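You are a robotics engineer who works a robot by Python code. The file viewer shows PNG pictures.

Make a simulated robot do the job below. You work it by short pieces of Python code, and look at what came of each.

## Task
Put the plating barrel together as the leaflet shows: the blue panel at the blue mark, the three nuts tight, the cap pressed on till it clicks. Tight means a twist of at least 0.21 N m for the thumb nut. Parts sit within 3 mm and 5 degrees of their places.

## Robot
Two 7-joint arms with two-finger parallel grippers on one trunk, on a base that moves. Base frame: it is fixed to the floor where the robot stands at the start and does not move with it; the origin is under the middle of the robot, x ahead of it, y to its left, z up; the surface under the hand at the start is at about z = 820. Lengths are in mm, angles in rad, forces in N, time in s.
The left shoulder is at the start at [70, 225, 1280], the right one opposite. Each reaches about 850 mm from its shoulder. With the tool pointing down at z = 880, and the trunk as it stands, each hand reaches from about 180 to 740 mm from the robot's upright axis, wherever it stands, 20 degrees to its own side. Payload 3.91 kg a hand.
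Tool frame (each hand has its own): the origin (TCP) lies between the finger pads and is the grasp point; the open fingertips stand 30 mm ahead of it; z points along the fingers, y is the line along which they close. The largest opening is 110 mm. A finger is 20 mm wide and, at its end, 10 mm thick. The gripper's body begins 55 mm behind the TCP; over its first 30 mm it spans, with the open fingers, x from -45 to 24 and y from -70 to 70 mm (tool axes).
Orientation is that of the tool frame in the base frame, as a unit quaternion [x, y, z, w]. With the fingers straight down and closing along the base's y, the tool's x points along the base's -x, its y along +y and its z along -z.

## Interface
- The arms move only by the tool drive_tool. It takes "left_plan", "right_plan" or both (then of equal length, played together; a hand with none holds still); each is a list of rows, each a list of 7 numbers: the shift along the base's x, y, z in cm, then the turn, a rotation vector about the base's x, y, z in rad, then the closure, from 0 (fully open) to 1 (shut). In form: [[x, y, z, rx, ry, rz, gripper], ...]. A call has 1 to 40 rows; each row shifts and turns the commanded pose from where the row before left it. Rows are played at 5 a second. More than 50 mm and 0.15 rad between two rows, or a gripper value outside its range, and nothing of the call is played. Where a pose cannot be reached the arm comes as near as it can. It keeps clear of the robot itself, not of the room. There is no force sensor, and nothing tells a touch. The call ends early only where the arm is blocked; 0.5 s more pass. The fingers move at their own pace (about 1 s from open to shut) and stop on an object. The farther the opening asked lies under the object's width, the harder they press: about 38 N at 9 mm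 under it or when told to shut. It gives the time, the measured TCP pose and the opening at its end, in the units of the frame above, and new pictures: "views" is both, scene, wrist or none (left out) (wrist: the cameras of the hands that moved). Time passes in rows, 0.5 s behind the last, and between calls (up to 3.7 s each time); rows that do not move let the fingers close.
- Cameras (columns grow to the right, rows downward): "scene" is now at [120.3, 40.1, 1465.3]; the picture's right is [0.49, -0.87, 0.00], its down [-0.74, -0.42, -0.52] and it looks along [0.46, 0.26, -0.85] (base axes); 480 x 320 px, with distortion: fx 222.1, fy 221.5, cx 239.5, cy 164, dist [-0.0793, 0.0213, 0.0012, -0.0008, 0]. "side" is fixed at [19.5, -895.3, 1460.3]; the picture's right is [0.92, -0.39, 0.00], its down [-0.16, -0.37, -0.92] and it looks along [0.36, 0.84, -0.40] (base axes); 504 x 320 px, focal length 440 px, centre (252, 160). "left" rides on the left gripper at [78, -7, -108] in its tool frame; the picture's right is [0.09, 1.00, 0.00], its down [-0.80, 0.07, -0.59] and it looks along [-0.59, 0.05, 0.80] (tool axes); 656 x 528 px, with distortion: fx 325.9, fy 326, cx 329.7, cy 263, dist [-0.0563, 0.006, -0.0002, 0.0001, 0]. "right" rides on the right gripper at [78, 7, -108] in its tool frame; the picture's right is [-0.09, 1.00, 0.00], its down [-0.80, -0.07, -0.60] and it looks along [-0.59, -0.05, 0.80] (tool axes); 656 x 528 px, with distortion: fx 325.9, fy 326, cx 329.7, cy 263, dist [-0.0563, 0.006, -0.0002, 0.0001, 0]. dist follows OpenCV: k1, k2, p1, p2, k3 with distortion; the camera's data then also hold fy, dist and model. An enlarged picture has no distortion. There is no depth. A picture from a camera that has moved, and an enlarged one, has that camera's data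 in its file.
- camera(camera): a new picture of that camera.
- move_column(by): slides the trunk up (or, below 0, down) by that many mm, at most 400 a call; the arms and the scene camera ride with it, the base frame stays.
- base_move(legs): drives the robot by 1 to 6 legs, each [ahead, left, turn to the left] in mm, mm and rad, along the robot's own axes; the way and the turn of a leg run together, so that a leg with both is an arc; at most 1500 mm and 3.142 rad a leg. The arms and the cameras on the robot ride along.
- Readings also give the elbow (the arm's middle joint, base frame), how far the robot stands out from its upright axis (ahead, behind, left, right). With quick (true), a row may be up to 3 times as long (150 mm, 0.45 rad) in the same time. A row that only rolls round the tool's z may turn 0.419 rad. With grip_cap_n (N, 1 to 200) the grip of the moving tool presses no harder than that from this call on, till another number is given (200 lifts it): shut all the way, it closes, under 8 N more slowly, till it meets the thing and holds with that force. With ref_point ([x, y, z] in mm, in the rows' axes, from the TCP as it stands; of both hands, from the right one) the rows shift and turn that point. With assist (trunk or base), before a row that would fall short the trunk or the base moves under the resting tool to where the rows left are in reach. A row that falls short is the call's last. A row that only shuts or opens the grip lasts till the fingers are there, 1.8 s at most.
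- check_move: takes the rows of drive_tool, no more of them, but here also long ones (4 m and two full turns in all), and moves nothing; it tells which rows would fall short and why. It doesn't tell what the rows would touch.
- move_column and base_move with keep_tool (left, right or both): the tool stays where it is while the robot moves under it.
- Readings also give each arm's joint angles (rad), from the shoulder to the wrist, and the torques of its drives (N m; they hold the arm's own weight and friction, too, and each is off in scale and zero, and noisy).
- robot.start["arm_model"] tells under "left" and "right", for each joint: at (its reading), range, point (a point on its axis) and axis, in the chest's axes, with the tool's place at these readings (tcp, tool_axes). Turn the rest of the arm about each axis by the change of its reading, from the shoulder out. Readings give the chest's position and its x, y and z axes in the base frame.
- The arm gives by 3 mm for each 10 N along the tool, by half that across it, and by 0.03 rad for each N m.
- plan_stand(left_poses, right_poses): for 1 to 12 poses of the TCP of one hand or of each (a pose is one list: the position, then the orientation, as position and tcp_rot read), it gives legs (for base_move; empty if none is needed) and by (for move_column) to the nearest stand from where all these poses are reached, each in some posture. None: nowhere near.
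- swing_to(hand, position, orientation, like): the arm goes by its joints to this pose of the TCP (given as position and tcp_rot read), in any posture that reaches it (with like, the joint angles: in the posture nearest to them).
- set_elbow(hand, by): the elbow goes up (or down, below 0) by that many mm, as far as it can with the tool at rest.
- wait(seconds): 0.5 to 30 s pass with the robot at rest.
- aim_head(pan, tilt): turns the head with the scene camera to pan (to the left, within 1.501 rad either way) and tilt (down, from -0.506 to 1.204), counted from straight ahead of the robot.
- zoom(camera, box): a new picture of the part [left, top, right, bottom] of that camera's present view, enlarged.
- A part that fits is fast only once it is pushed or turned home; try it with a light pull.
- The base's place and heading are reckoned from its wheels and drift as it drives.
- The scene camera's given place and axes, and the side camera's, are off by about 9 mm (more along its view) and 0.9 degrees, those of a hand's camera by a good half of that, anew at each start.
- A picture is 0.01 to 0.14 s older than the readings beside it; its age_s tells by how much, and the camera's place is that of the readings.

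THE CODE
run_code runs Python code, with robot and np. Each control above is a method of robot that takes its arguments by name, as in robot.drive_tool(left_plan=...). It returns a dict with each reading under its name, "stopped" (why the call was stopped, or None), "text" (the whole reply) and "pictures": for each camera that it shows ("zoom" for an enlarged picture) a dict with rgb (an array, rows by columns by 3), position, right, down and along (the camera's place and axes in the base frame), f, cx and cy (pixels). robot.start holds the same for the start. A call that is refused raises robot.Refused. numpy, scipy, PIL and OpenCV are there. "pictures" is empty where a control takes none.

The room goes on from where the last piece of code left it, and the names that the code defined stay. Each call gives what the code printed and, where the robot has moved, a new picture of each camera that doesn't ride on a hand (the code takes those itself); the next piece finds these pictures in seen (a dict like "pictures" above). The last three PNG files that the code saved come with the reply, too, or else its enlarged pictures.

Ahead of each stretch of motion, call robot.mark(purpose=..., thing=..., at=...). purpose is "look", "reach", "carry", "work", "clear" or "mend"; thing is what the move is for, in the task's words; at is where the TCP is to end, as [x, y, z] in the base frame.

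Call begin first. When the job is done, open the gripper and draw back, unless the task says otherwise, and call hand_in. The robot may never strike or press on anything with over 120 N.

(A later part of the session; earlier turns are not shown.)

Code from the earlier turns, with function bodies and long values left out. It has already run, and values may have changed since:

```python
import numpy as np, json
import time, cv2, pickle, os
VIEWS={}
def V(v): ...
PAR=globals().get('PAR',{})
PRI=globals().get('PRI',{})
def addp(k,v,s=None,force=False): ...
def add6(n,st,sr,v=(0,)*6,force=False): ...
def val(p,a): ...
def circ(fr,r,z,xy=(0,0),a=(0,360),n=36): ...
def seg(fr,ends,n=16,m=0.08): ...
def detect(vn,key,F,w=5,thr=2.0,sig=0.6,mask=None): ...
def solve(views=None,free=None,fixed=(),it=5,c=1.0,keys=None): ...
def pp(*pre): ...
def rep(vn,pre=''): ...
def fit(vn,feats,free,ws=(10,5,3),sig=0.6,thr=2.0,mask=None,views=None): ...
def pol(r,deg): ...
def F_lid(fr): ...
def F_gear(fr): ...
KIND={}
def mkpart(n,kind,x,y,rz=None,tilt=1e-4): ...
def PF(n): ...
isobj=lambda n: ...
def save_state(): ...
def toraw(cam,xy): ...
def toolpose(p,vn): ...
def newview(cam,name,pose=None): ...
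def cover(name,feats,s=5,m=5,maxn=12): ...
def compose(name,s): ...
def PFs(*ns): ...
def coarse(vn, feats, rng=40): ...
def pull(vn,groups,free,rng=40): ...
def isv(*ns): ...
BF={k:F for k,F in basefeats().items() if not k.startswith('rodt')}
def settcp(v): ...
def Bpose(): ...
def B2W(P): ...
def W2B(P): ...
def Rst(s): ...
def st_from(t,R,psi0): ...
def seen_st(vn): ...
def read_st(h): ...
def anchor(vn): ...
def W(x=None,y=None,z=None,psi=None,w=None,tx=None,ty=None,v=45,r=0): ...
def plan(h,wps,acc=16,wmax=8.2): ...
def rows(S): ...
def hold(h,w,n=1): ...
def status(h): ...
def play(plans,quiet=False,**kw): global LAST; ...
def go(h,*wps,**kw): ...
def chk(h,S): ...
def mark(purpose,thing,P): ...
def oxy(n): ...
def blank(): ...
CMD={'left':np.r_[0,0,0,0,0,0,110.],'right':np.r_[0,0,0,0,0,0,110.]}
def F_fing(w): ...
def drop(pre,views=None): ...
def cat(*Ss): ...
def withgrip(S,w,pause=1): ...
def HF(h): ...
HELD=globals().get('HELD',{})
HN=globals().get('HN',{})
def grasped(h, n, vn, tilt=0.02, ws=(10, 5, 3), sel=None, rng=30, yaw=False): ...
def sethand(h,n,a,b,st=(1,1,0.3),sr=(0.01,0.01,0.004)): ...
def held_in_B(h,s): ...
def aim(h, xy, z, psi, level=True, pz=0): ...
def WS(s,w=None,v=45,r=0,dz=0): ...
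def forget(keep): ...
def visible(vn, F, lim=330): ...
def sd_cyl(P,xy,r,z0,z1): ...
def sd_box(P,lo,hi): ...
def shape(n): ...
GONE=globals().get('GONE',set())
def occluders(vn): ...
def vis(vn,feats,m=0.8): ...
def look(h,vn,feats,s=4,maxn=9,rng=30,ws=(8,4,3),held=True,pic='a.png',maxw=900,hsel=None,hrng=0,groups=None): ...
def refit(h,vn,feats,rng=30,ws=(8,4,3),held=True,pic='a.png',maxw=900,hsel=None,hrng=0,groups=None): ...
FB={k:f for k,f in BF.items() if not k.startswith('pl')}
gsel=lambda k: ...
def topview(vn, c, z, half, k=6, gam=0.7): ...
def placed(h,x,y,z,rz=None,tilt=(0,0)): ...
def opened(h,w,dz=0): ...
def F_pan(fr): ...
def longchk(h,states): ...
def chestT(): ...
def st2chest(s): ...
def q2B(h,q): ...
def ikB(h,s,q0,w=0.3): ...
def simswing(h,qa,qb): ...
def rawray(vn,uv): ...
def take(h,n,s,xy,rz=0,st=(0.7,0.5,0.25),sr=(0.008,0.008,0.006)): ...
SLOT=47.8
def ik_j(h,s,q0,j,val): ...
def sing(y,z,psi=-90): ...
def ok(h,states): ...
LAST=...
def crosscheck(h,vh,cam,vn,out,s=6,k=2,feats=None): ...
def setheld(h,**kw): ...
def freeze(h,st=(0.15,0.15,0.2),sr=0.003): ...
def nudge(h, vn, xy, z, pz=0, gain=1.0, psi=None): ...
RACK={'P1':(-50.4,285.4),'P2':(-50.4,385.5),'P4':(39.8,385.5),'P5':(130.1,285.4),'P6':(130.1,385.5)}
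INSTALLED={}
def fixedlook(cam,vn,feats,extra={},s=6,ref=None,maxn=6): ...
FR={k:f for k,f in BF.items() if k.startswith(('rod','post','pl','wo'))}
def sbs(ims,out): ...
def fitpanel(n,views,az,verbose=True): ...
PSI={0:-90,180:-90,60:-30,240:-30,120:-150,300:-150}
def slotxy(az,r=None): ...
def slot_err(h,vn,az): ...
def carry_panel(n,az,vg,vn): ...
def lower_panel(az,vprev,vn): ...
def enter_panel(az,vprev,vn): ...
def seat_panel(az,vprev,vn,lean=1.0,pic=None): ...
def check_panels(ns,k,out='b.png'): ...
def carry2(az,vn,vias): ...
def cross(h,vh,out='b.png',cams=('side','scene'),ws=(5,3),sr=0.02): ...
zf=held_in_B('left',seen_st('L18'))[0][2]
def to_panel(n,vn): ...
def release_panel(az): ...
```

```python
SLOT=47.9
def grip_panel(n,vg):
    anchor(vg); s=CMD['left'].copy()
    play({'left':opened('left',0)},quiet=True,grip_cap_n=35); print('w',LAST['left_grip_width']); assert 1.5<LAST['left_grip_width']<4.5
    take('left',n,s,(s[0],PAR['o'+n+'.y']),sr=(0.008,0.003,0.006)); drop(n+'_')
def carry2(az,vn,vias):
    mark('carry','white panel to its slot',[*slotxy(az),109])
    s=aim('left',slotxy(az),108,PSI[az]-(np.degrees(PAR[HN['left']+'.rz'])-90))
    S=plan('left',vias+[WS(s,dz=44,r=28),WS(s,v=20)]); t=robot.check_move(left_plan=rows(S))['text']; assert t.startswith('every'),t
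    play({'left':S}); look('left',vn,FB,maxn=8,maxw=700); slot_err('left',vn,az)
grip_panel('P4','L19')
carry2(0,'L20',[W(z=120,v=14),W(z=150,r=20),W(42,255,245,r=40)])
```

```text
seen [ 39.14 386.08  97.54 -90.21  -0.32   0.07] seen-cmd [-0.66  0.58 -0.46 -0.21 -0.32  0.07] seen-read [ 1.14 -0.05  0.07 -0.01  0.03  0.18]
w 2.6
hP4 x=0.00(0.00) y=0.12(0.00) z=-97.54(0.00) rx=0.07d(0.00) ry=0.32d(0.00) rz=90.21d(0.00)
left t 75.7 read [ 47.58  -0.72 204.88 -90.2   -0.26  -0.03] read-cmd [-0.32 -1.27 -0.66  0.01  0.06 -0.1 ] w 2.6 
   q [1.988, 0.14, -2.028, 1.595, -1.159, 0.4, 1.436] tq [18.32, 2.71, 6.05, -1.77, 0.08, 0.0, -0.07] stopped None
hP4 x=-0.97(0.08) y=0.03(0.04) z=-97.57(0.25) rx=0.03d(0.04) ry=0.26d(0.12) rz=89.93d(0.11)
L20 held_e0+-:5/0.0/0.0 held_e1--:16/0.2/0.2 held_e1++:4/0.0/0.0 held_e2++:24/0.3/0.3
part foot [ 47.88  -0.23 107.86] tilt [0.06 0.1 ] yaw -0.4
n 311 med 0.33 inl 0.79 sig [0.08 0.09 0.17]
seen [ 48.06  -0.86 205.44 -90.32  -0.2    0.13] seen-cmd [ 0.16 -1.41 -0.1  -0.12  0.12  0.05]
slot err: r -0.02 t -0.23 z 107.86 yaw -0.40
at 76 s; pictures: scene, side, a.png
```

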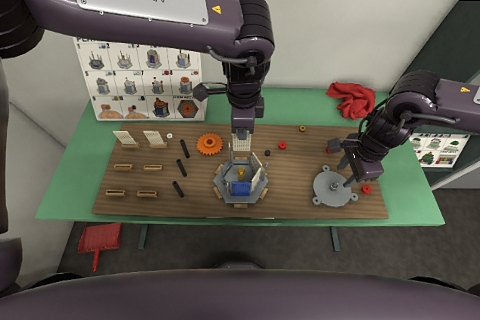

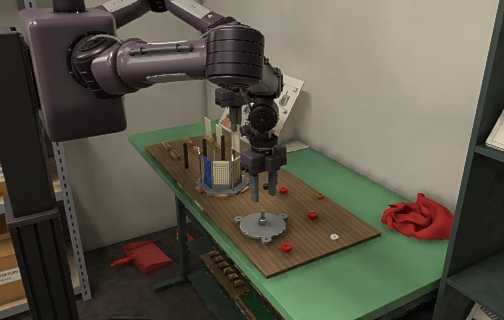

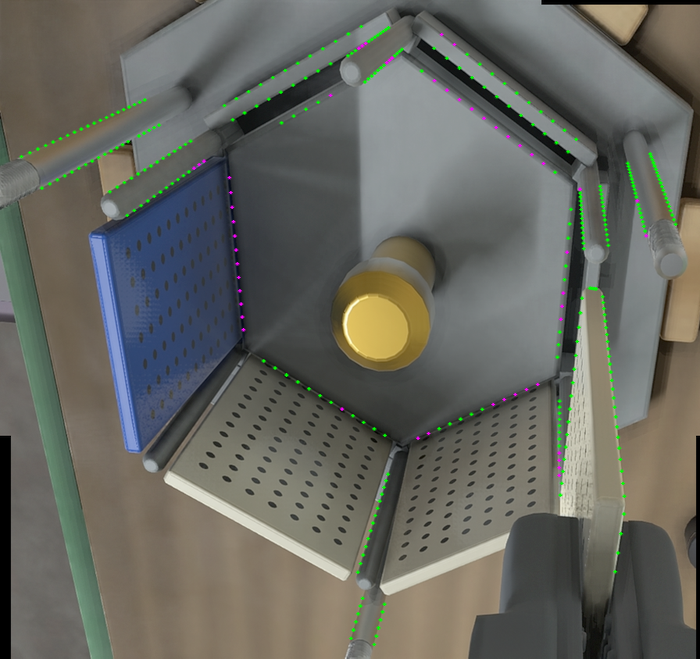

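```python
FB={k:f for k,f in FB.items() if not k.startswith('cp')}
lower_panel(0,'L20','L21'); enter_panel(0,'L21','L22')
```

```text
slot err: r -0.02 t -0.23 z 107.86 yaw -0.40
seen [ 48.06  -0.86 205.44 -90.32  -0.2    0.13] seen-cmd [ 0.16 -1.41 -0.1  -0.12  0.12  0.05] seen-read [ 0.48 -0.14  0.56 -0.13  0.06  0.15]
n 282 med 0.41 inl 0.85 sig [0.03 0.04 0.1 ]
seen [ 48.02  -0.07 131.51 -89.86  -0.1   -0.22] seen-cmd [ 0.1   0.45 -0.07  0.07  0.16 -0.25]
slot err: r 0.52 t 0.72 z 33.94 yaw 0.07
nudge [-0.52 -0.72 -3.94]
n 279 med 0.36 inl 0.9 sig [0.03 0.03 0.09]
seen [ 47.6   -0.25 120.64 -89.85  -0.17  -0.17] seen-cmd [ 0.1   0.55  0.56  0.01 -0.06  0.06]
slot err: r 0.00 t 0.44 z 23.06 yaw 0.07
at 78 s; pictures: scene, side, z.png
```

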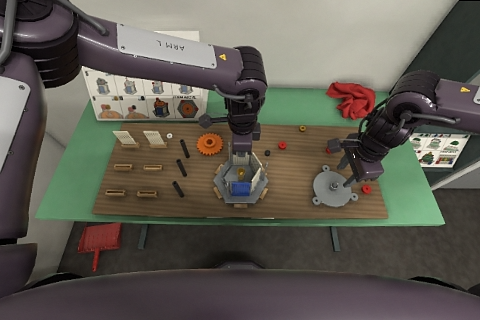

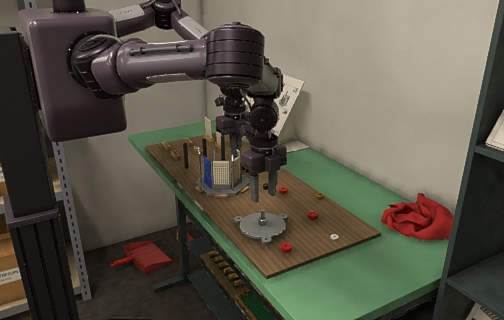

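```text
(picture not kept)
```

```python
def seat_panel(az,vprev,vn,lean=0.7,pic=None):
    CMD['left'][:6]=seen_st(vprev); s=CMD['left'][:6].copy(); n=np.array(pol(1,az))
    a,b=held_in_B('left',s); s[4:6]+=(lean-np.degrees(b[:2,2]@n))*np.array([-n[1],n[0]])
    a2,_=held_in_B('left',s); tgt=(a[:2]+slotxy(az))/2; s[:2]+=tgt-a2[:2]; s[2]+=10.5-a2[2]
    go('left',WS(s,v=6),quiet=True)
    look('left',vn,FB,maxn=6,pic=pic,held=False); slot_err('left',vn,az)
    zf=held_in_B('left',seen_st(vn))[0][2]; assert 10.8<zf<13.0
    return seen_st(vn)[2]-CMD['left'][2]
def release_panel(az,dz=1.5):
    n=HELD['left']; mark('clear','panel',[*pol(SLOT,az),175])
    play({'left':opened('left',18,dz=dz)},quiet=True); placed('left',*pol(SLOT,az),12,rz=np.radians(az)); INSTALLED[n]=az
seat_panel(0,'L22','L23')
release_panel(0,dz=0); to_panel('P5','L24'); check_panels(['P4'],0)
```

```text
n 272 med 0.45 inl 0.83 sig [0.02 0.03 0.09]
seen [ 48.69  -0.36 109.41 -89.84  -0.17   0.38] seen-cmd [-0.43  0.1   1.34  0.01 -0.   -0.35]
slot err: r 0.17 t 0.32 z 11.83 yaw 0.09
left t 84.4 read [130.91 284.12  98.04 -89.71  -0.09   0.12] read-cmd [ 0.81 -1.28  0.04  0.29 -0.09  0.12] w 30.0 
   q [1.742, 0.661, -2.162, 1.339, -1.121, 0.241, 0.691] tq [19.07, -1.34, 6.07, -1.04, -0.06, 0.05, -0.03] stopped None
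n 167 med 0.23 inl 0.84 sig [0.02 0.02 0.08]
seen [129.95 285.76  97.82 -89.91  -0.18   0.16] seen-cmd [-0.15  0.36 -0.18  0.09 -0.18  0.16]
L24 P5_e0-+:5/0.0/0.0 P5_e1++:16/-0.5/0.6 P5_e2--:19/-0.5/0.6 P5_e2++:19/0.2/0.2 P6_e0-+:5/-0.0/0.1 P6_e1++:6/-0.0/0.2 P6_e2--:19/-1.5/1.7
P4 0 score 88 foot r 48.5 t 0.2 z 12.1 top r 45.0 t -0.0 lean -2.2
at 84 s; pictures: scene, side, z.png, a.png, b.png
```

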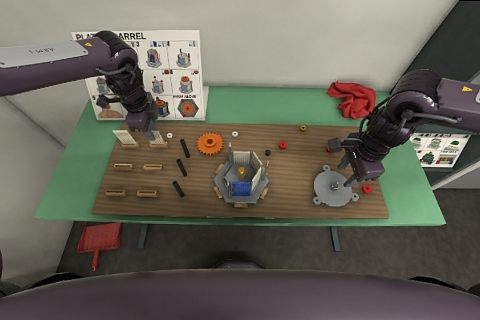

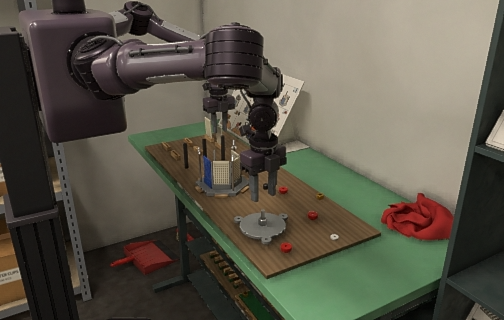

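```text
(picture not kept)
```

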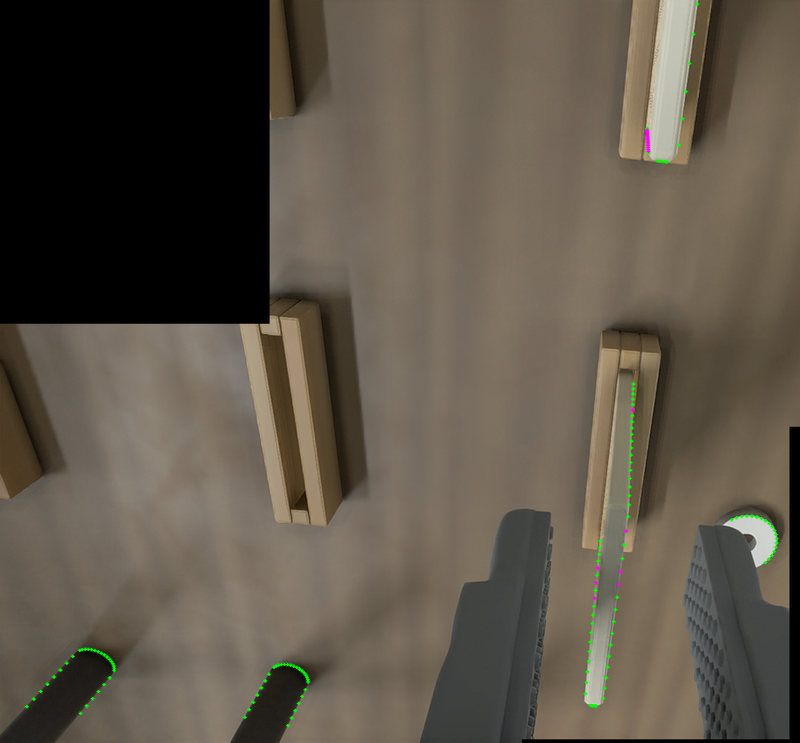

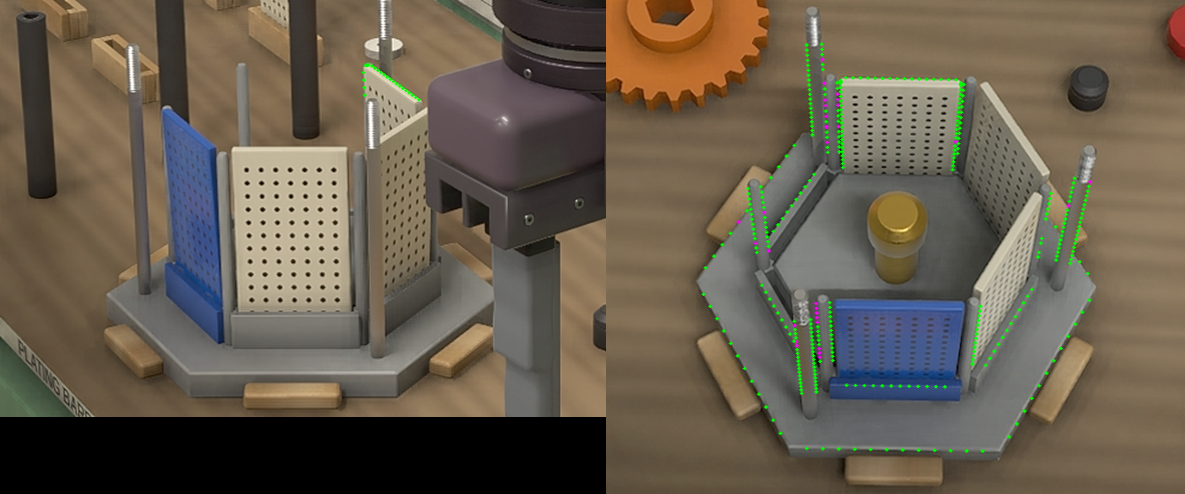

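```python
grip_panel('P5','L24')
carry2(60,'L25',[W(z=120,v=14),W(z=235,r=45)])
```

```text
seen [129.95 285.76  97.82 -89.91  -0.18   0.16] seen-cmd [-0.15  0.36 -0.18  0.09 -0.18  0.16] seen-read [-0.96  1.64 -0.22 -0.19 -0.08  0.03]
w 3.0
hP5 x=0.07(0.00) y=0.27(0.00) z=-97.82(0.00) rx=0.16d(0.00) ry=0.18d(0.00) rz=89.91d(0.00)
left t 89.4 read [ 24.78  40.13 205.88 -29.7    0.06  -0.11] read-cmd [ 1.15 -1.54  0.06  0.2   0.28 -0.03] w 3.0 
   q [1.984, 0.295, -1.993, 1.772, -1.204, 0.323, 2.499] tq [17.88, 1.83, 6.77, -1.4, 0.04, 0.09, -0.06] stopped None
hP5 x=-1.13(0.08) y=0.01(0.04) z=-97.85(0.25) rx=0.04d(0.04) ry=0.15d(0.12) rz=89.86d(0.11)
L25 held_e0+-:5/-0.0/0.1 held_e1--:16/0.1/0.1 held_e1++:4/-0.0/0.1 held_e2++:24/0.1/0.2
part foot [ 21.93  40.48 107.5 ] tilt [ 0.13 -0.04] yaw 60.01
n 237 med 0.26 inl 0.93 sig [0.08 0.12 0.15]
seen [ 22.65  39.88 205.35 -29.85   0.02  -0.15] seen-cmd [-0.98 -1.79 -0.47  0.05  0.24 -0.08]
slot err: r -1.88 t 1.25 z 107.50 yaw 0.01
at 89 s; pictures: scene, side, a.png
```

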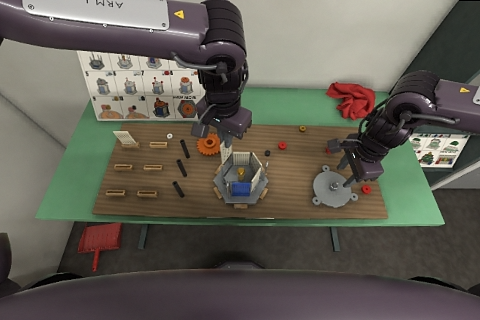

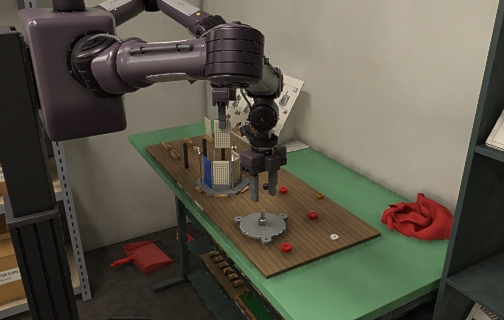

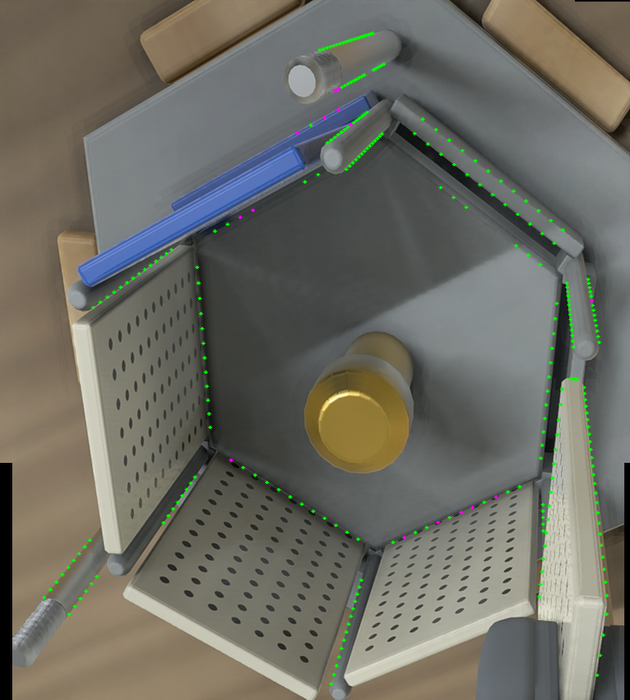

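```python
def lower_panel(az,vprev,vn):
    yaw=slot_err('left',vprev,az); freeze('left'); anchor(vprev)
    s=aim('left',slotxy(az),34,CMD['left'][3]-yaw)
    go('left',WS(s,dz=68,v=8),WS(s,v=18),quiet=True)
    look('left',vn,FB,maxn=6,pic=None,held=False); slot_err('left',vn,az)
lower_panel(60,'L25','L26'); enter_panel(60,'L26','L27')
```

```text
slot err: r -1.88 t 1.25 z 107.50 yaw 0.01
seen [ 22.65  39.88 205.35 -29.85   0.02  -0.15] seen-cmd [-0.98 -1.79 -0.47  0.05  0.24 -0.08] seen-read [-2.13 -0.26 -0.53 -0.15 -0.04 -0.04]
n 226 med 0.26 inl 0.92 sig [0.03 0.05 0.1 ]
seen [ 24.85  42.37 132.48 -29.86   0.07  -0.1 ] seen-cmd [0.11 1.27 0.63 0.   0.18 0.01]
slot err: r 1.42 t 0.71 z 34.63 yaw 0.00
nudge [-0.09 -1.58 -4.63]
n 227 med 0.3 inl 0.85 sig [0.02 0.05 0.1 ]
seen [ 24.91  41.1  120.31 -29.87  -0.05  -0.11] seen-cmd [ 0.15  0.32 -0.05 -0.01 -0.12 -0.01]
slot err: r 0.18 t -0.10 z 22.45 yaw -0.01
at 92 s; pictures: scene, side, z.png
```

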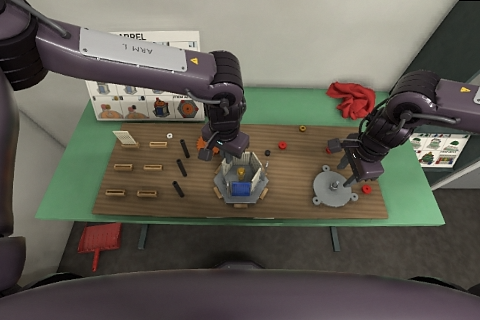

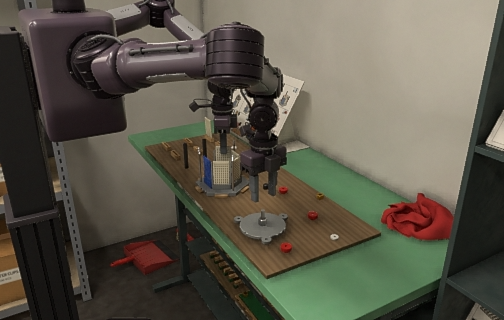

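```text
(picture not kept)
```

```python
seat_panel(60,'L27','L28',lean=1.6)
release_panel(60,dz=1.5); to_panel('P6','L29'); check_panels(['P5','P4'],0); os.remove('z.png')
```

```text
n 216 med 0.35 inl 0.9 sig [0.02 0.03 0.09]
seen [ 26.11  42.73 109.59 -29.9   -1.31   0.63] seen-cmd [-0.13 -0.77  1.28 -0.03  0.17 -0.08]
slot err: r -0.32 t -0.30 z 11.77 yaw -0.04
left t 98.3 read [130.08 384.26  99.21 -89.55   0.22  -0.05] read-cmd [-0.02 -1.24  1.21  0.45  0.22 -0.05] w 29.6 
   q [1.738, 0.789, -2.19, 1.208, -1.133, 0.278, 0.447] tq [19.23, -1.73, 6.03, -0.9, -0.04, 0.0, -0.03] stopped None
n 68 med 0.42 inl 0.85 sig [0.12 0.56 0.63]
seen [131.28 384.17  96.74 -89.47   0.1    0.03] seen-cmd [ 1.18 -1.33 -1.26  0.53  0.1   0.03]
L29 P6_e0-+:5/-0.1/0.1 P6_e1++:16/0.2/0.6 P6_e2--:19/-0.4/0.7 P6_e2++:19/0.2/0.2
P5 60 score 75 foot r 47.9 t 0.0 z 11.9 top r 47.7 t -0.2 lean -0.1
P4 0 score 88 foot r 48.5 t 0.2 z 12.1 top r 45.0 t -0.1 lean -2.2
at 98 s; pictures: scene, side, a.png, b.png
```

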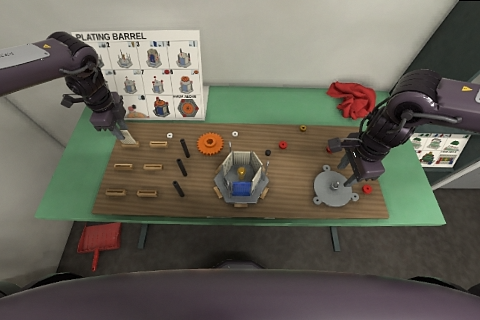

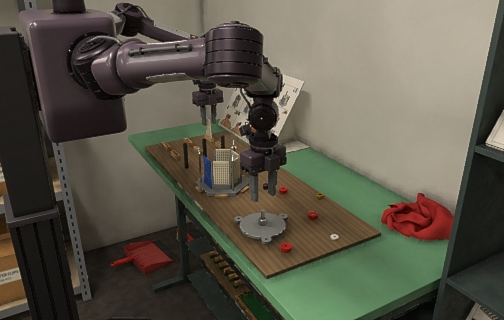

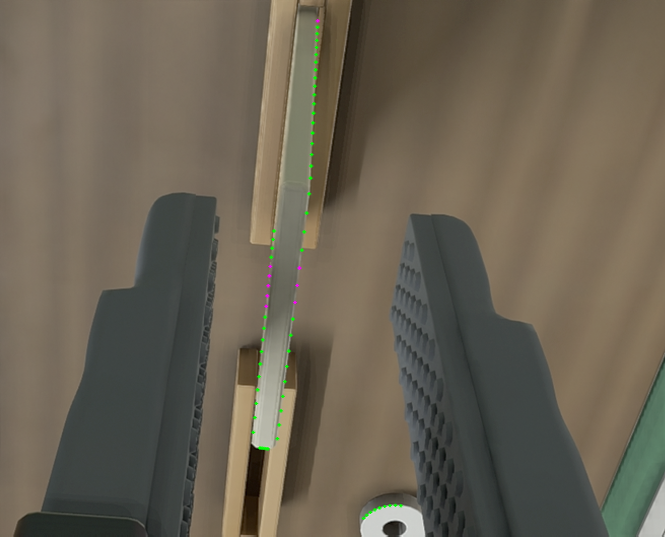

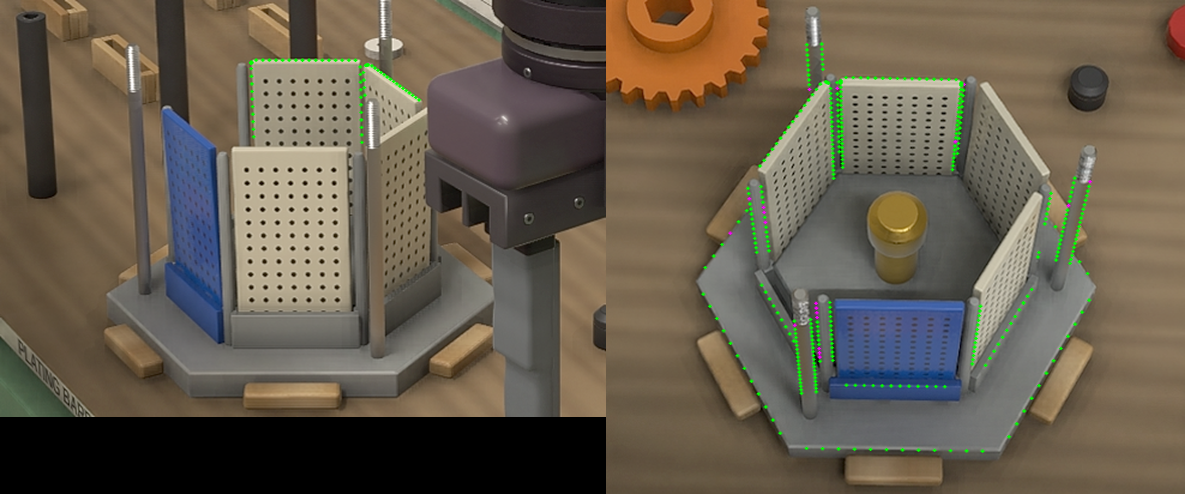

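```python
v=VIEWS['L29']; cw=B2W(CMD['left'][:3]); add6('L29',0.5,0.002,[*(cw-v['tcp']),0,0,0],force=True); solve(['L29'],isv('L29'))
grip_panel('P6','L29')
carry2(120,'L30',[W(z=120,v=14),W(z=150,r=20),W(110,270,245,r=40)])
cross('left','L30')
```

```text
seen [131.18 385.12  97.79 -89.48   0.13   0.08] seen-cmd [ 1.08 -0.38 -0.21  0.52  0.13  0.08] seen-read [ 1.1   0.86 -1.42  0.07 -0.1   0.13]
w 2.7
hP6 x=-0.19(0.00) y=0.13(0.00) z=-97.79(0.00) rx=0.07d(0.00) ry=-0.13d(0.00) rz=89.48d(0.00)
left t 103.9 read [ -24.48   38.92  206.22 -149.8     0.1     0.06] read-cmd [-0.18 -2.36  0.43 -0.32 -0.03  0.13] w 2.7 
   q [2.049, 0.321, -2.007, 1.962, -1.147, 0.312, 0.56] tq [16.5, 1.96, 6.17, -1.2, 0.03, 0.07, -0.1] stopped None
hP6 x=-0.62(0.08) y=0.01(0.04) z=-97.80(0.25) rx=0.06d(0.03) ry=-0.15d(0.12) rz=89.86d(0.11)
L30 held_e0+-:5/-0.0/0.0 held_e1--:16/0.1/0.3 held_e1++:4/0.0/0.1 held_e2++:24/0.1/0.1
part foot [-23.45  39.88 107.57] tilt [-0.04  0.17] yaw -60.04
n 264 med 0.29 inl 0.89 sig [0.07 0.12 0.16]
seen [ -23.88   39.42  205.37 -149.9     0.1     0.07] seen-cmd [ 0.42 -1.86 -0.42 -0.42 -0.03  0.14]
slot err: r -1.63 t 0.37 z 107.57 yaw -0.04
x x=-23.45(0.29) y=39.88(0.24) z=107.57(0.22) rx=-0.04d(0.26) ry=0.17d(0.33) rz=-60.04d(0.15)
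x x=-23.94(0.12) y=39.66(0.09) z=107.27(0.08) rx=-0.27d(0.10) ry=-0.11d(0.14) rz=-59.73d(0.12)
Dp x_e0--:5/0.8/0.8 x_e1-+:8/0.1/0.1 x_e1+-:16/0.1/0.1 x_e2--:24/-0.8/0.8 x_e2++:24/-0.7/0.8
Sp x_e0--:5/-0.6/0.6 x_e0++:5/-1.4/1.4 x_e1--:16/0.4/0.5 x_e1++:13/0.9/0.9 x_e2-+:11/1.6/1.6 x_e2+-:24/-0.2/0.2
at 104 s; pictures: scene, side, a.png, b.png
```

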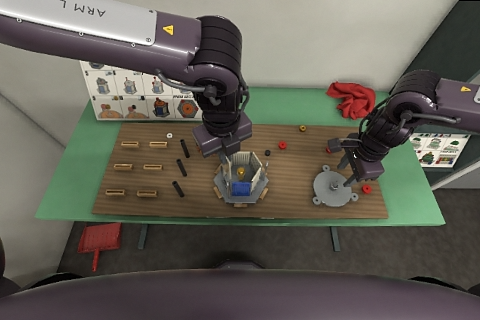

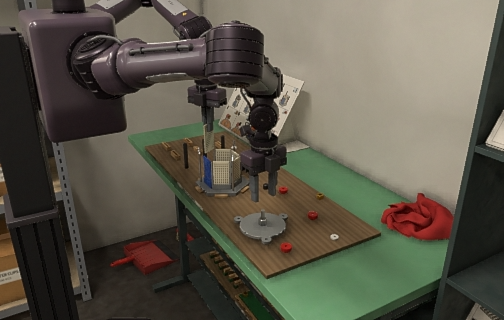

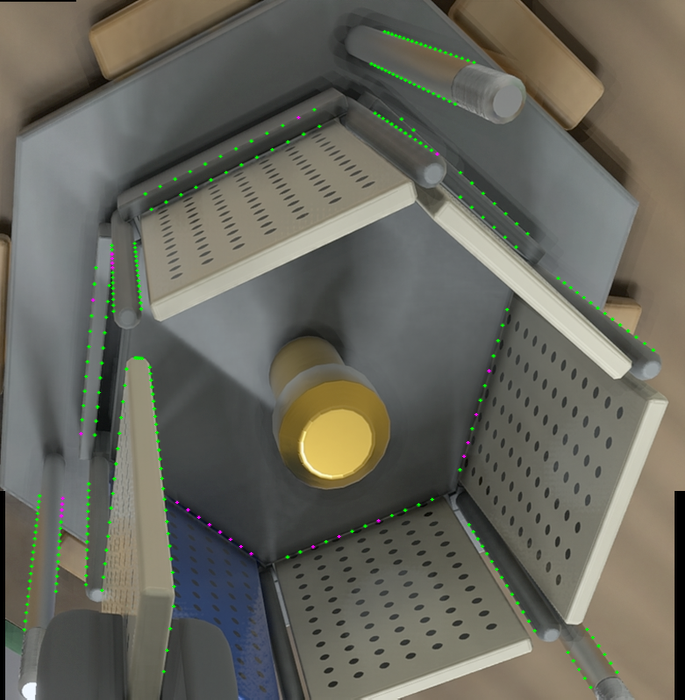

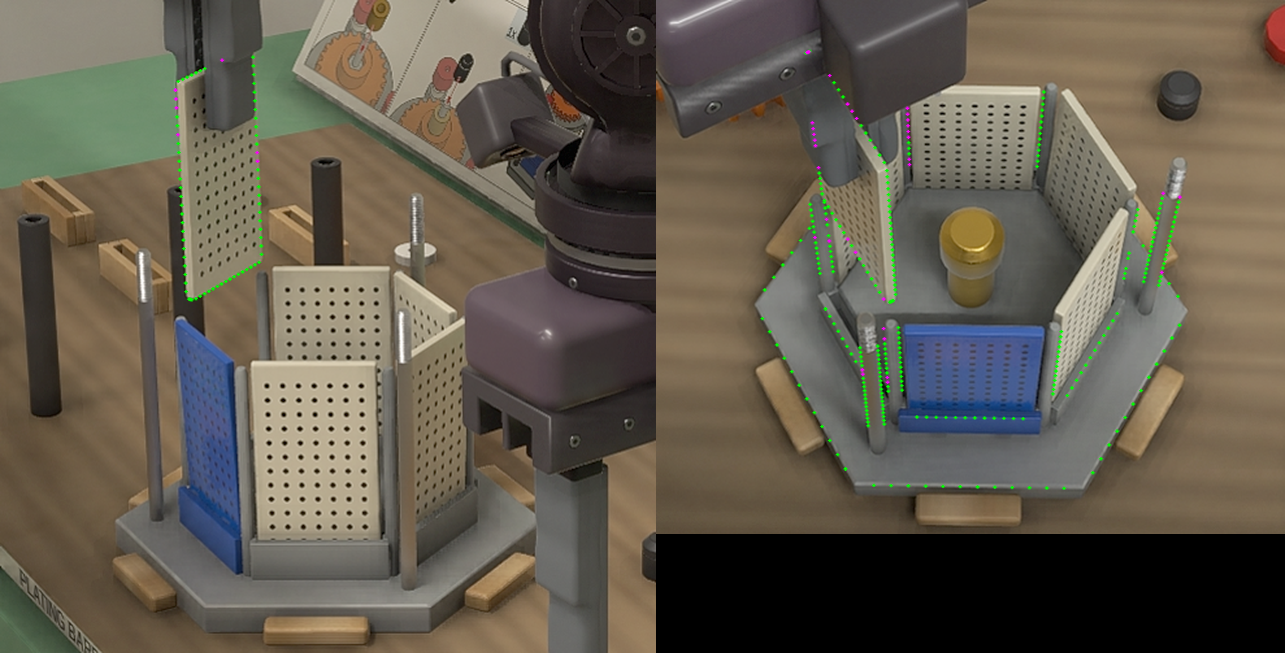

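```python
setheld('left',x=PAR['hP6.x']+0.2)
lower_panel(120,'L30','L31'); enter_panel(120,'L31','L32')
```

```text
slot err: r -1.63 t 0.57 z 107.57 yaw -0.04
seen [ -23.88   39.42  205.37 -149.9     0.1     0.07] seen-cmd [ 0.42 -1.86 -0.42 -0.42 -0.03  0.14] seen-read [ 0.59  0.5  -0.84 -0.11  0.    0.01]
n 186 med 0.47 inl 0.82 sig [0.03 0.06 0.14]
seen [ -25.19   42.64  131.63 -149.8     0.08   -0.26] seen-cmd [-0.7   1.59 -0.17  0.06 -0.05 -0.16]
slot err: r 1.52 t -0.38 z 33.83 yaw 0.06
nudge [ 0.43 -1.51 -3.83]
n 188 med 0.4 inl 0.82 sig [0.03 0.05 0.15]
seen [ -24.59   40.9   120.98 -149.86    0.23   -0.26] seen-cmd [ 0.17 -0.23  0.68 -0.05  0.14 -0.  ]
slot err: r -0.08 t -0.16 z 23.18 yaw 0.00
at 107 s; pictures: scene, side, z.png
```

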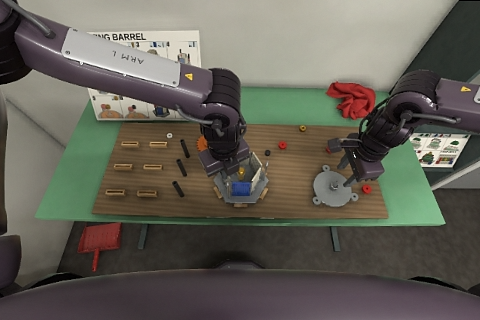

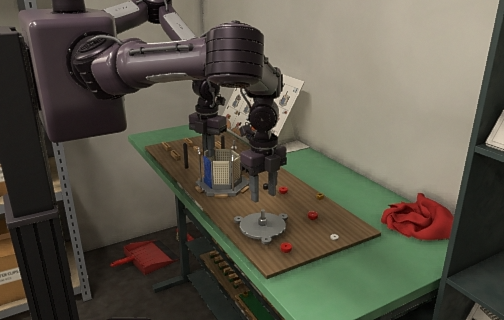

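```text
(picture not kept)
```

```python
seat_panel(120,'L32','L33',lean=1.6)
release_panel(120,dz=1.5)
mark('mend','far white panel, tipped inward',[48,0,122])
S=plan('left',[W(z=125,v=15),W(z=150,r=14),W(47.5,0,150,-90,22,0,0,r=14),W(z=123,v=15)]); print(S[:,:4].round(0).tolist()); chk('left',S)
```

```text
n 167 med 0.3 inl 0.88 sig [0.02 0.04 0.13]
seen [ -26.2    43.14  110.43 -149.92   -1.15   -0.89] seen-cmd [-0.16 -0.13  2.16 -0.06  0.01  0.18]
slot err: r 0.09 t 0.37 z 12.66 yaw -0.07
[[-26.0, 43.0, 110.0, -150.0], [-26.0, 43.0, 117.0, -150.0], [-26.0, 43.0, 133.0, -150.0], [-23.0, 42.0, 150.0, -148.0], [-16.0, 37.0, 150.0, -141.0], [-6.0, 32.0, 150.0, -134.0], [3.0, 26.0, 150.0, -126.0], [13.0, 20.0, 150.0, -118.0], [22.0, 15.0, 150.0, -111.0], [32.0, 9.0, 150.0, -103.0], [41.0, 4.0, 150.0, -96.0], [47.0, 0.0, 146.0, -91.0], [48.0, 0.0, 131.0, -90.0], [48.0, 0.0, 123.0, -90.0]]
13 rows; every row is in reach
at 108 s; pictures: scene, side, z.png
```

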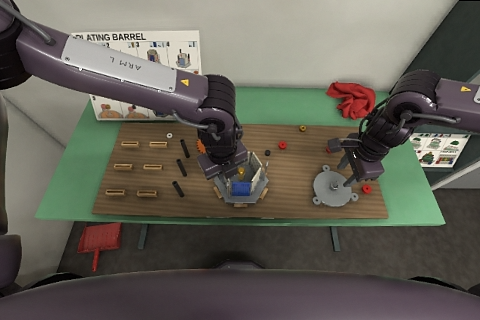

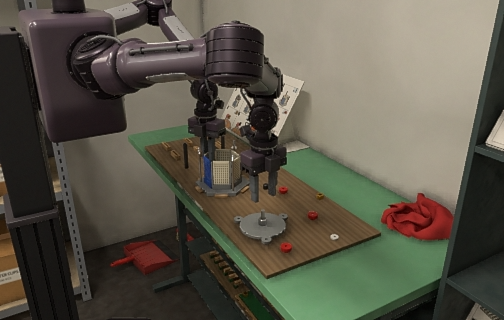

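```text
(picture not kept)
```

```python
play({'left':S}); look('left','L34',FB,maxn=8,maxw=800)
```

```text
left t 111.8 read [ 48.08  -0.31 122.18 -89.87   0.06  -0.05] read-cmd [ 0.58 -0.31 -0.82  0.13  0.06 -0.05] w 21.7 
   q [1.735, 0.141, -1.983, 1.51, -1.19, 0.178, 1.368] tq [18.85, 1.45, 6.42, -0.28, 0.05, -0.01, -0.04] stopped None
n 227 med 0.44 inl 0.85 sig [0.03 0.04 0.12]
seen [ 47.1    0.16 121.82 -89.99  -0.01   0.08] seen-cmd [-0.4   0.16 -1.18  0.01 -0.01  0.08]
at 112 s; pictures: scene, side, a.png
```

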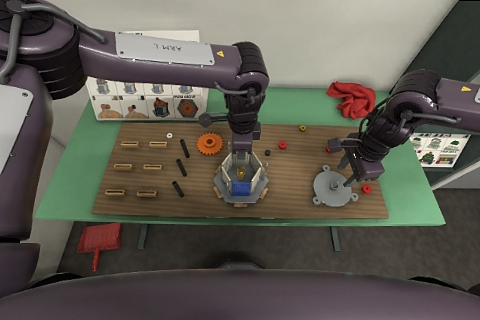

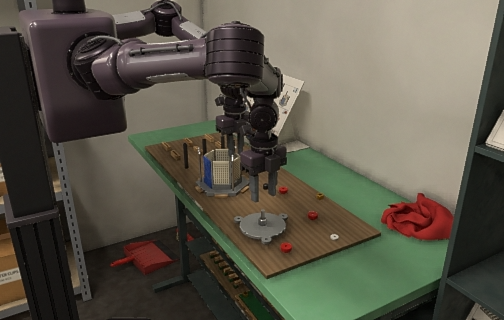

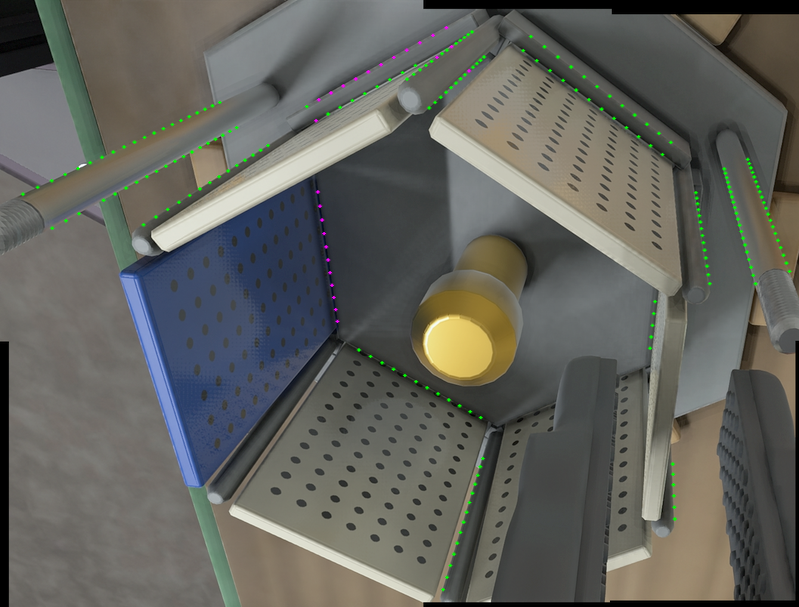

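```python
anchor('L34')
go('left',W(x=47.1+6,v=8),W(x=47.1+11.2,v=2.5),quiet=True)
SLV={'s3':(30,-150,3),'s2':(270,-90,-3),'s1':(150,-30,3)}
def to_sleeve(n,vn,pre):
    az,psi,off=SLV[n]; xy=oxy(n)-np.array(pol(off,psi)); mark('reach','sleeve',[*xy,101])
    S=plan('left',pre+[W(*xy,180,psi,34,0,0,r=35),W(z=101,v=22)]); t=robot.check_move(left_plan=rows(S))['text']; assert t.startswith('every'),t
    play({'left':S}); forget(['L0','R0','S0','D0'])
    near=[k for k in ['s1','s2','s3','wC','wA','gear'] if k not in INSTALLED]
    look('left',vn,{**PFs(*near),**FR},s=3,maxn=9,groups=[PFs(k) for k in near if k[0]!='w'],rng=20,maxw=800)
to_sleeve('s3','L35',[W(x=55,z=128,v=12),W(z=180,r=20)])
check_panels(['P4','P6','P3','P1','P2','P5'],0)
```

```text
seen [ 47.1    0.16 121.82 -89.99  -0.01   0.08] seen-cmd [-0.4   0.16 -1.18  0.01 -0.01  0.08] seen-read [-0.98  0.47 -0.36 -0.11 -0.07  0.12]
left t 116.5 read [  92.55  181.91  101.69 -149.91   -0.13    0.02] read-cmd [-0.16  0.16  0.69  0.09 -0.13  0.02] w 33.8 
   q [1.805, 0.529, -2.189, 1.562, -1.068, 0.202, -0.028] tq [19.69, 0.4, 6.27, -0.28, 0.11, -0.08, -0.02] stopped None
n 218 med 0.18 inl 0.99 sig [0.08 0.06 0.12]
seen [  92.62  181.91  101.74 -150.04    0.03   -0.06] seen-cmd [-0.09  0.16  0.74 -0.04  0.03 -0.06]
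P4 0 score 86 foot r 48.3 t 0.3 z 12.0 top r 47.9 t -0.1 lean -0.3
P6 120 score 65 foot r 48.0 t -0.1 z 11.9 top r 48.1 t 0.8 lean 0.1
P3 180 score 97 foot r 47.6 t 0.2 z 12.3 top r 51.9 t 0.6 lean 2.7
P1 240 score 72 foot r 47.8 t -0.5 z 12.0 top r 48.2 t -0.6 lean 0.3
P2 300 score 65 foot r 48.0 t 0.0 z 11.9 top r 51.2 t -0.9 lean 2.0
P5 60 score 74 foot r 47.5 t 0.3 z 12.0 top r 47.5 t -0.1 lean 0.0
at 116 s; pictures: scene, side, a.png, b.png
```

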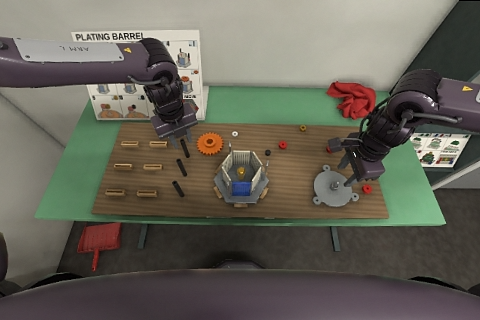

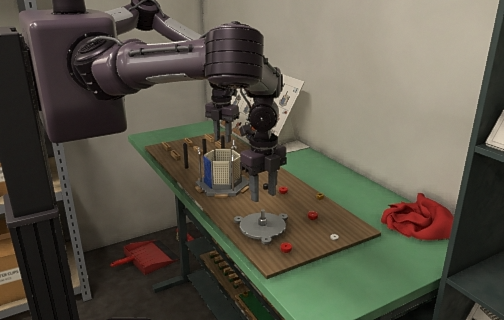

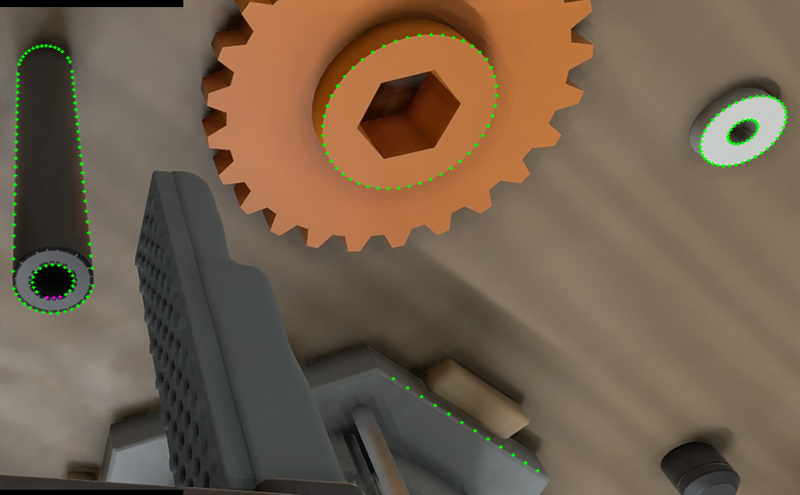

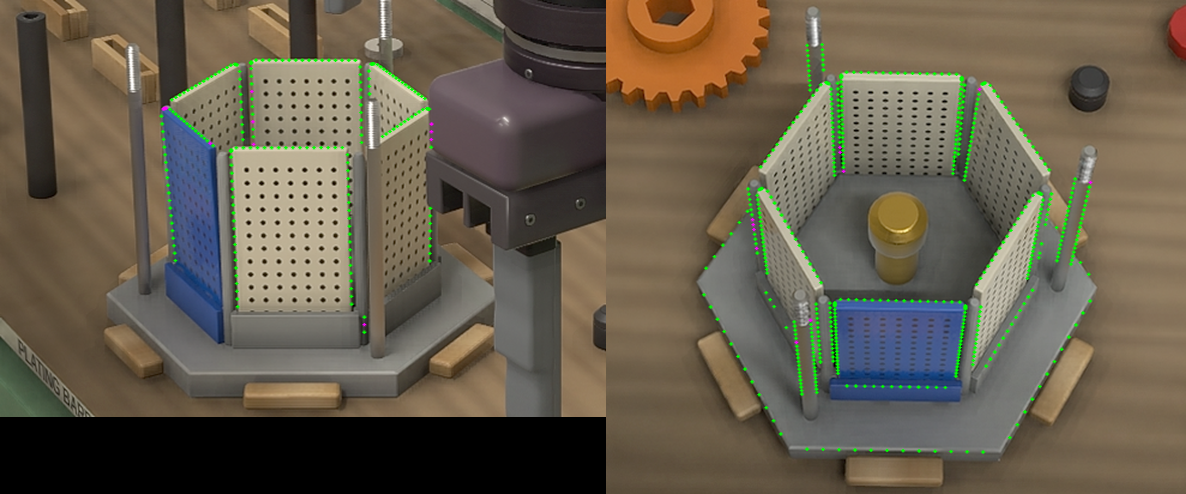

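```python
addp('hex_a',10.2,0.5)
def hexseg(fr,A,z,az,L):
    def e(p):
        a=val(p,A); n=np.array(pol(1,az)); t=np.array([-n[1],n[0]]); return (*(a*n-L*t),val(p,z)),(*(a*n+L*t),val(p,z))
    return seg(fr,e,n=8,m=0)
_g=F_gear
def F_gear(fr): return {'o':circ(fr,'hub_r','hubH',n=48),**{f'x{az}':hexseg(fr,'hex_a','hubH',az,4.6) for az in range(0,360,60)}}
KIND['gear']=F_gear; PAR['ogear.rz']=np.radians(-9); PRI['ogear.rz']=(np.radians(-9),0.1)
fit('L35',PF('gear'),lambda n:n in('ogear.rz','hex_a'),ws=(4,3)); pp('ogear','hex_a'); rep('L35','gear')
# references that stay visible once the panels are in
addp('rodt_r',2.0,0.5,force=True); addp('rodtH',127.8,1); addp('postt_r',2.5,0.3)
def rodxy(az): return np.array(pol(PAR['rodR'],az))
def REF():
    F={k:f for k,f in BF.items() if k.startswith(('rod','post','wo','pl'))}
    F.update(PFs(*[k for k in ['gear','wA','wC','cap','nutA','s1','s2','s3'] if k not in HELD.values() and k not in INSTALLED and k not in GONE]))
    return F
def grip_round(h,n,vg,wlo,whi,cap=25,rz=0,st=(1.0,0.4,0.25),sr=(0.008,0.012,1e-4)):
    anchor(vg); s=CMD[h].copy()
    play({h:opened(h,0)},quiet=True,grip_cap_n=cap); w=LAST[h+'_grip_width']; print('w',w); assert wlo<w<whi
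    f=np.array(pol(1,s[3])); g=np.array([-f[1],f[0]]); xy=oxy(n); xy=xy-g*((xy-s[:2])@g)
    take(h,n,s,xy,rz,st,sr); drop(n+'_')
def rod_err(h,vn,az,pz=0):
    a,b=held_in_B(h,seen_st(vn)); e=(a+b[:,2]*pz)[:2]-rodxy(az); print('rod err',e,'foot z %.2f'%a[2],'tilt',np.degrees(b[:2,2])); return e
def carry_sleeve(n,vg,vn):
    az,psi,off=SLV[n]; grip_round('left',n,vg,11,15)
    mark('carry','sleeve onto its tie rod',[*rodxy(az),112])
    s=aim('left',rodxy(az),136,psi)
    S=plan('left',[W(z=252,r=45),WS(s,dz=15,r=14),WS(s,v=12)]); t=robot.check_move(left_plan=rows(S))['text']; assert t.startswith('every'),t
    play({'left':S}); look('left',vn,REF(),maxn=9,maxw=900); rod_err('left',vn,az)
carry_sleeve('s3','L35','L36')
```

```text
ogear x=137.79(0.18) y=108.10(0.14) z=-0.00(0.01) rx=0.00d(0.01) ry=-0.00d(0.01) rz=-9.35d(0.37)
hex_a =10.35(0.02)
L35 gear_o:48/0.0/0.1 gear_x0:8/0.1/0.2 gear_x60:8/0.1/0.1 gear_x120:8/0.0/0.0 gear_x180:8/-0.2/0.2 gear_x240:8/-0.0/0.0 gear_x300:8/-0.0/0.0
seen [  92.62  181.91  101.74 -150.04    0.03   -0.06] seen-cmd [-0.09  0.16  0.74 -0.04  0.03 -0.06] seen-read [ 0.06  0.    0.05 -0.14  0.16 -0.08]
w 12.6
hs3 x=3.12(0.00) y=-0.01(0.00) z=-101.74(0.00) rx=-0.00d(0.00) ry=-0.07d(0.00) rz=150.04d(0.00)
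left t 120.6 read [  62.88   37.8   237.16 -149.91   -0.31    0.33] read-cmd [ 0.03  1.51 -0.59  0.09 -0.34  0.39] w 12.6 
   q [2.023, 0.244, -1.995, 1.6, -1.246, 0.429, 0.283] tq [18.08, 1.25, 6.56, -2.15, 0.07, 0.0, -0.05] stopped None
hs3 x=3.20(0.10) y=0.08(0.04) z=-101.65(0.21) rx=0.06d(0.04) ry=-0.37d(0.07) rz=150.04d(0.01)
L36 held_o:8/0.0/0.0 held_h:17/-0.4/1.9 held_sl:12/-0.4/0.4 held_sr:17/0.3/0.4 held_b:16/-0.0/0.4
part foot [ 60.01  34.88 135.94] tilt [-0.3   0.54] yaw 0.01
n 627 med 0.27 inl 0.91 sig [0.08 0.06 0.04]
seen [  63.18   36.67  237.57 -150.03   -0.07    0.25] seen-cmd [ 0.33  0.38 -0.18 -0.03 -0.1   0.31]
rod err [-0.25  0.09] foot z 135.94 tilt [0.54 0.3 ]
at 121 s; pictures: scene, side, a.png
```

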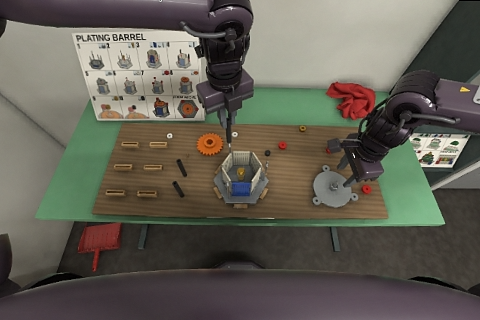

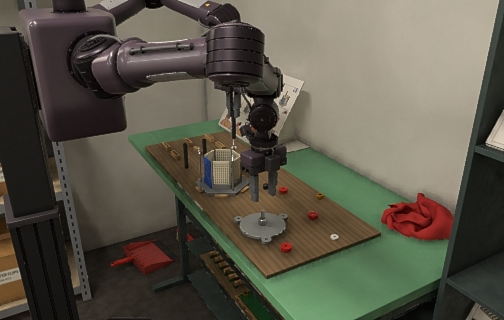

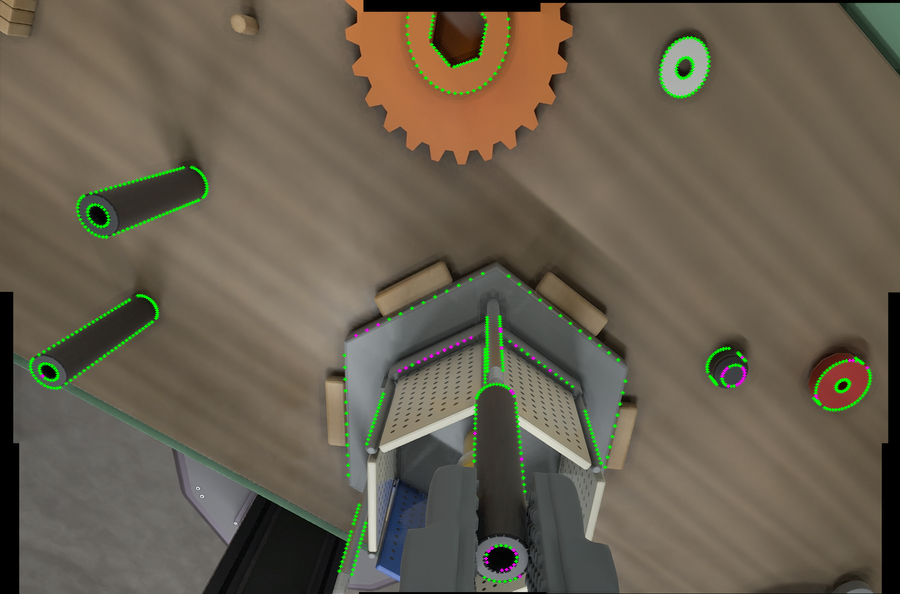

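```python
def level_to(h,vn,xy,z,k=0.8,pz=0,gain=1.0,dpsi=0):
    CMD[h][:6]=seen_st(vn); s=CMD[h][:6].copy(); a,b=held_in_B(h,s); p0=(a+b[:,2]*pz)[:2]
    s[3]+=dpsi; a,b=held_in_B(h,s); s[4:6]+=k*np.degrees(np.cross(b[:,2],[0,0,1])[:2]); a,b=held_in_B(h,s)
    s[:2]+=p0+gain*(np.array(xy)-p0)-(a+b[:,2]*pz)[:2]; s[2]+=z-a[2]; return s
def enter_sleeve(n,vprev,vn):
    az=SLV[n][0]; s=level_to('left',vprev,rodxy(az),130); mark('work','sleeve onto its tie rod',[*rodxy(az),112])
    go('left',WS(s,v=5),WS(s,dz=-10,v=5),quiet=True)
    look('left',vn,REF(),s=3,maxn=6,pic=None); rod_err('left',vn,az)
enter_sleeve('s3','L36','L37')
```

```text
hs3 x=2.77(0.11) y=-0.05(0.05) z=-101.74(0.23) rx=0.09d(0.05) ry=-0.05d(0.08) rz=150.04d(0.01)
L37 held_o:8/0.1/0.2 held_h:16/-0.4/1.8 held_sl:12/-0.3/0.4 held_sr:16/0.2/0.2 held_b:16/-0.2/0.3
part foot [ 60.56  34.07 121.13] tilt [-0.08 -0.15] yaw -0.01
n 628 med 0.23 inl 0.94 sig [0.09 0.07 0.04]
seen [  62.72   35.37  222.88 -150.05    0.02   -0.15] seen-cmd [ 0.06 -0.77  1.22 -0.02 -0.15  0.03]
rod err [ 0.31 -0.72] foot z 121.13 tilt [-0.15  0.08]
at 122 s; pictures: scene, side, z.png
```

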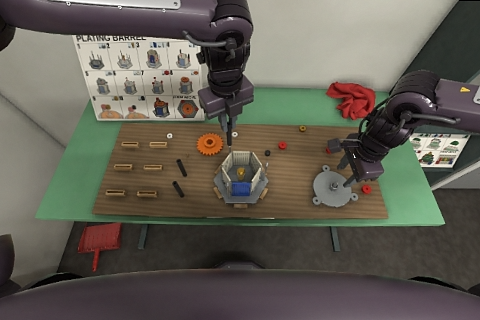

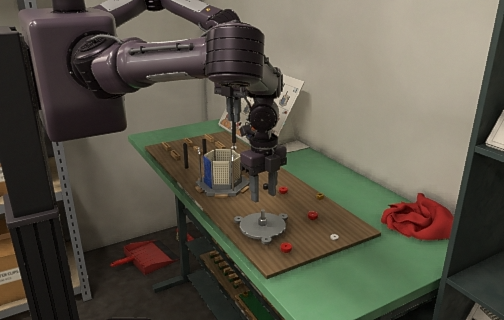

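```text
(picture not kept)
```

```python
def seat_sleeve(n,vprev,vn,pic=None):
    az=SLV[n][0]; s=level_to('left',vprev,rodxy(az),10,k=0.5,gain=0.6)
    go('left',WS(s,dz=100,v=10),WS(s,dz=14,v=16),WS(s,v=7))
    look('left',vn,REF(),s=3,maxn=6,pic=pic); rod_err('left',vn,az)
    zf=held_in_B('left',seen_st(vn))[0][2]; assert 10<zf<13
seat_sleeve('s3','L37','L38','a.png')
```

```text
left t 124.3 read [  61.57   34.99  113.36 -149.91   -0.01   -0.55] read-cmd [-1.09 -0.75  1.62  0.14 -0.07 -0.47] w 12.4 
   q [1.794, 0.194, -2.115, 1.538, -1.072, 0.222, 0.295] tq [15.76, -0.05, 4.75, -0.49, 0.26, -0.13, -0.1] stopped None
hs3 x=3.27(0.11) y=0.00(0.05) z=-101.63(0.24) rx=0.22d(0.06) ry=-0.43d(0.08) rz=150.04d(0.01)
L38 held_h:13/0.1/1.4 held_sl:12/-0.6/0.6 held_sr:17/0.8/1.0 held_b:13/0.0/0.1
part foot [60.8  34.74 12.3 ] tilt [-0.33 -0.34] yaw 0.09
n 452 med 0.35 inl 0.86 sig [0.04 0.03 0.03]
seen [  62.55   36.24  113.95 -149.95    0.08   -0.61] seen-cmd [-0.11  0.51  2.21  0.1   0.02 -0.53]
rod err [ 0.55 -0.05] foot z 12.30 tilt [-0.34  0.33]
at 124 s; pictures: scene, side, a.png
```

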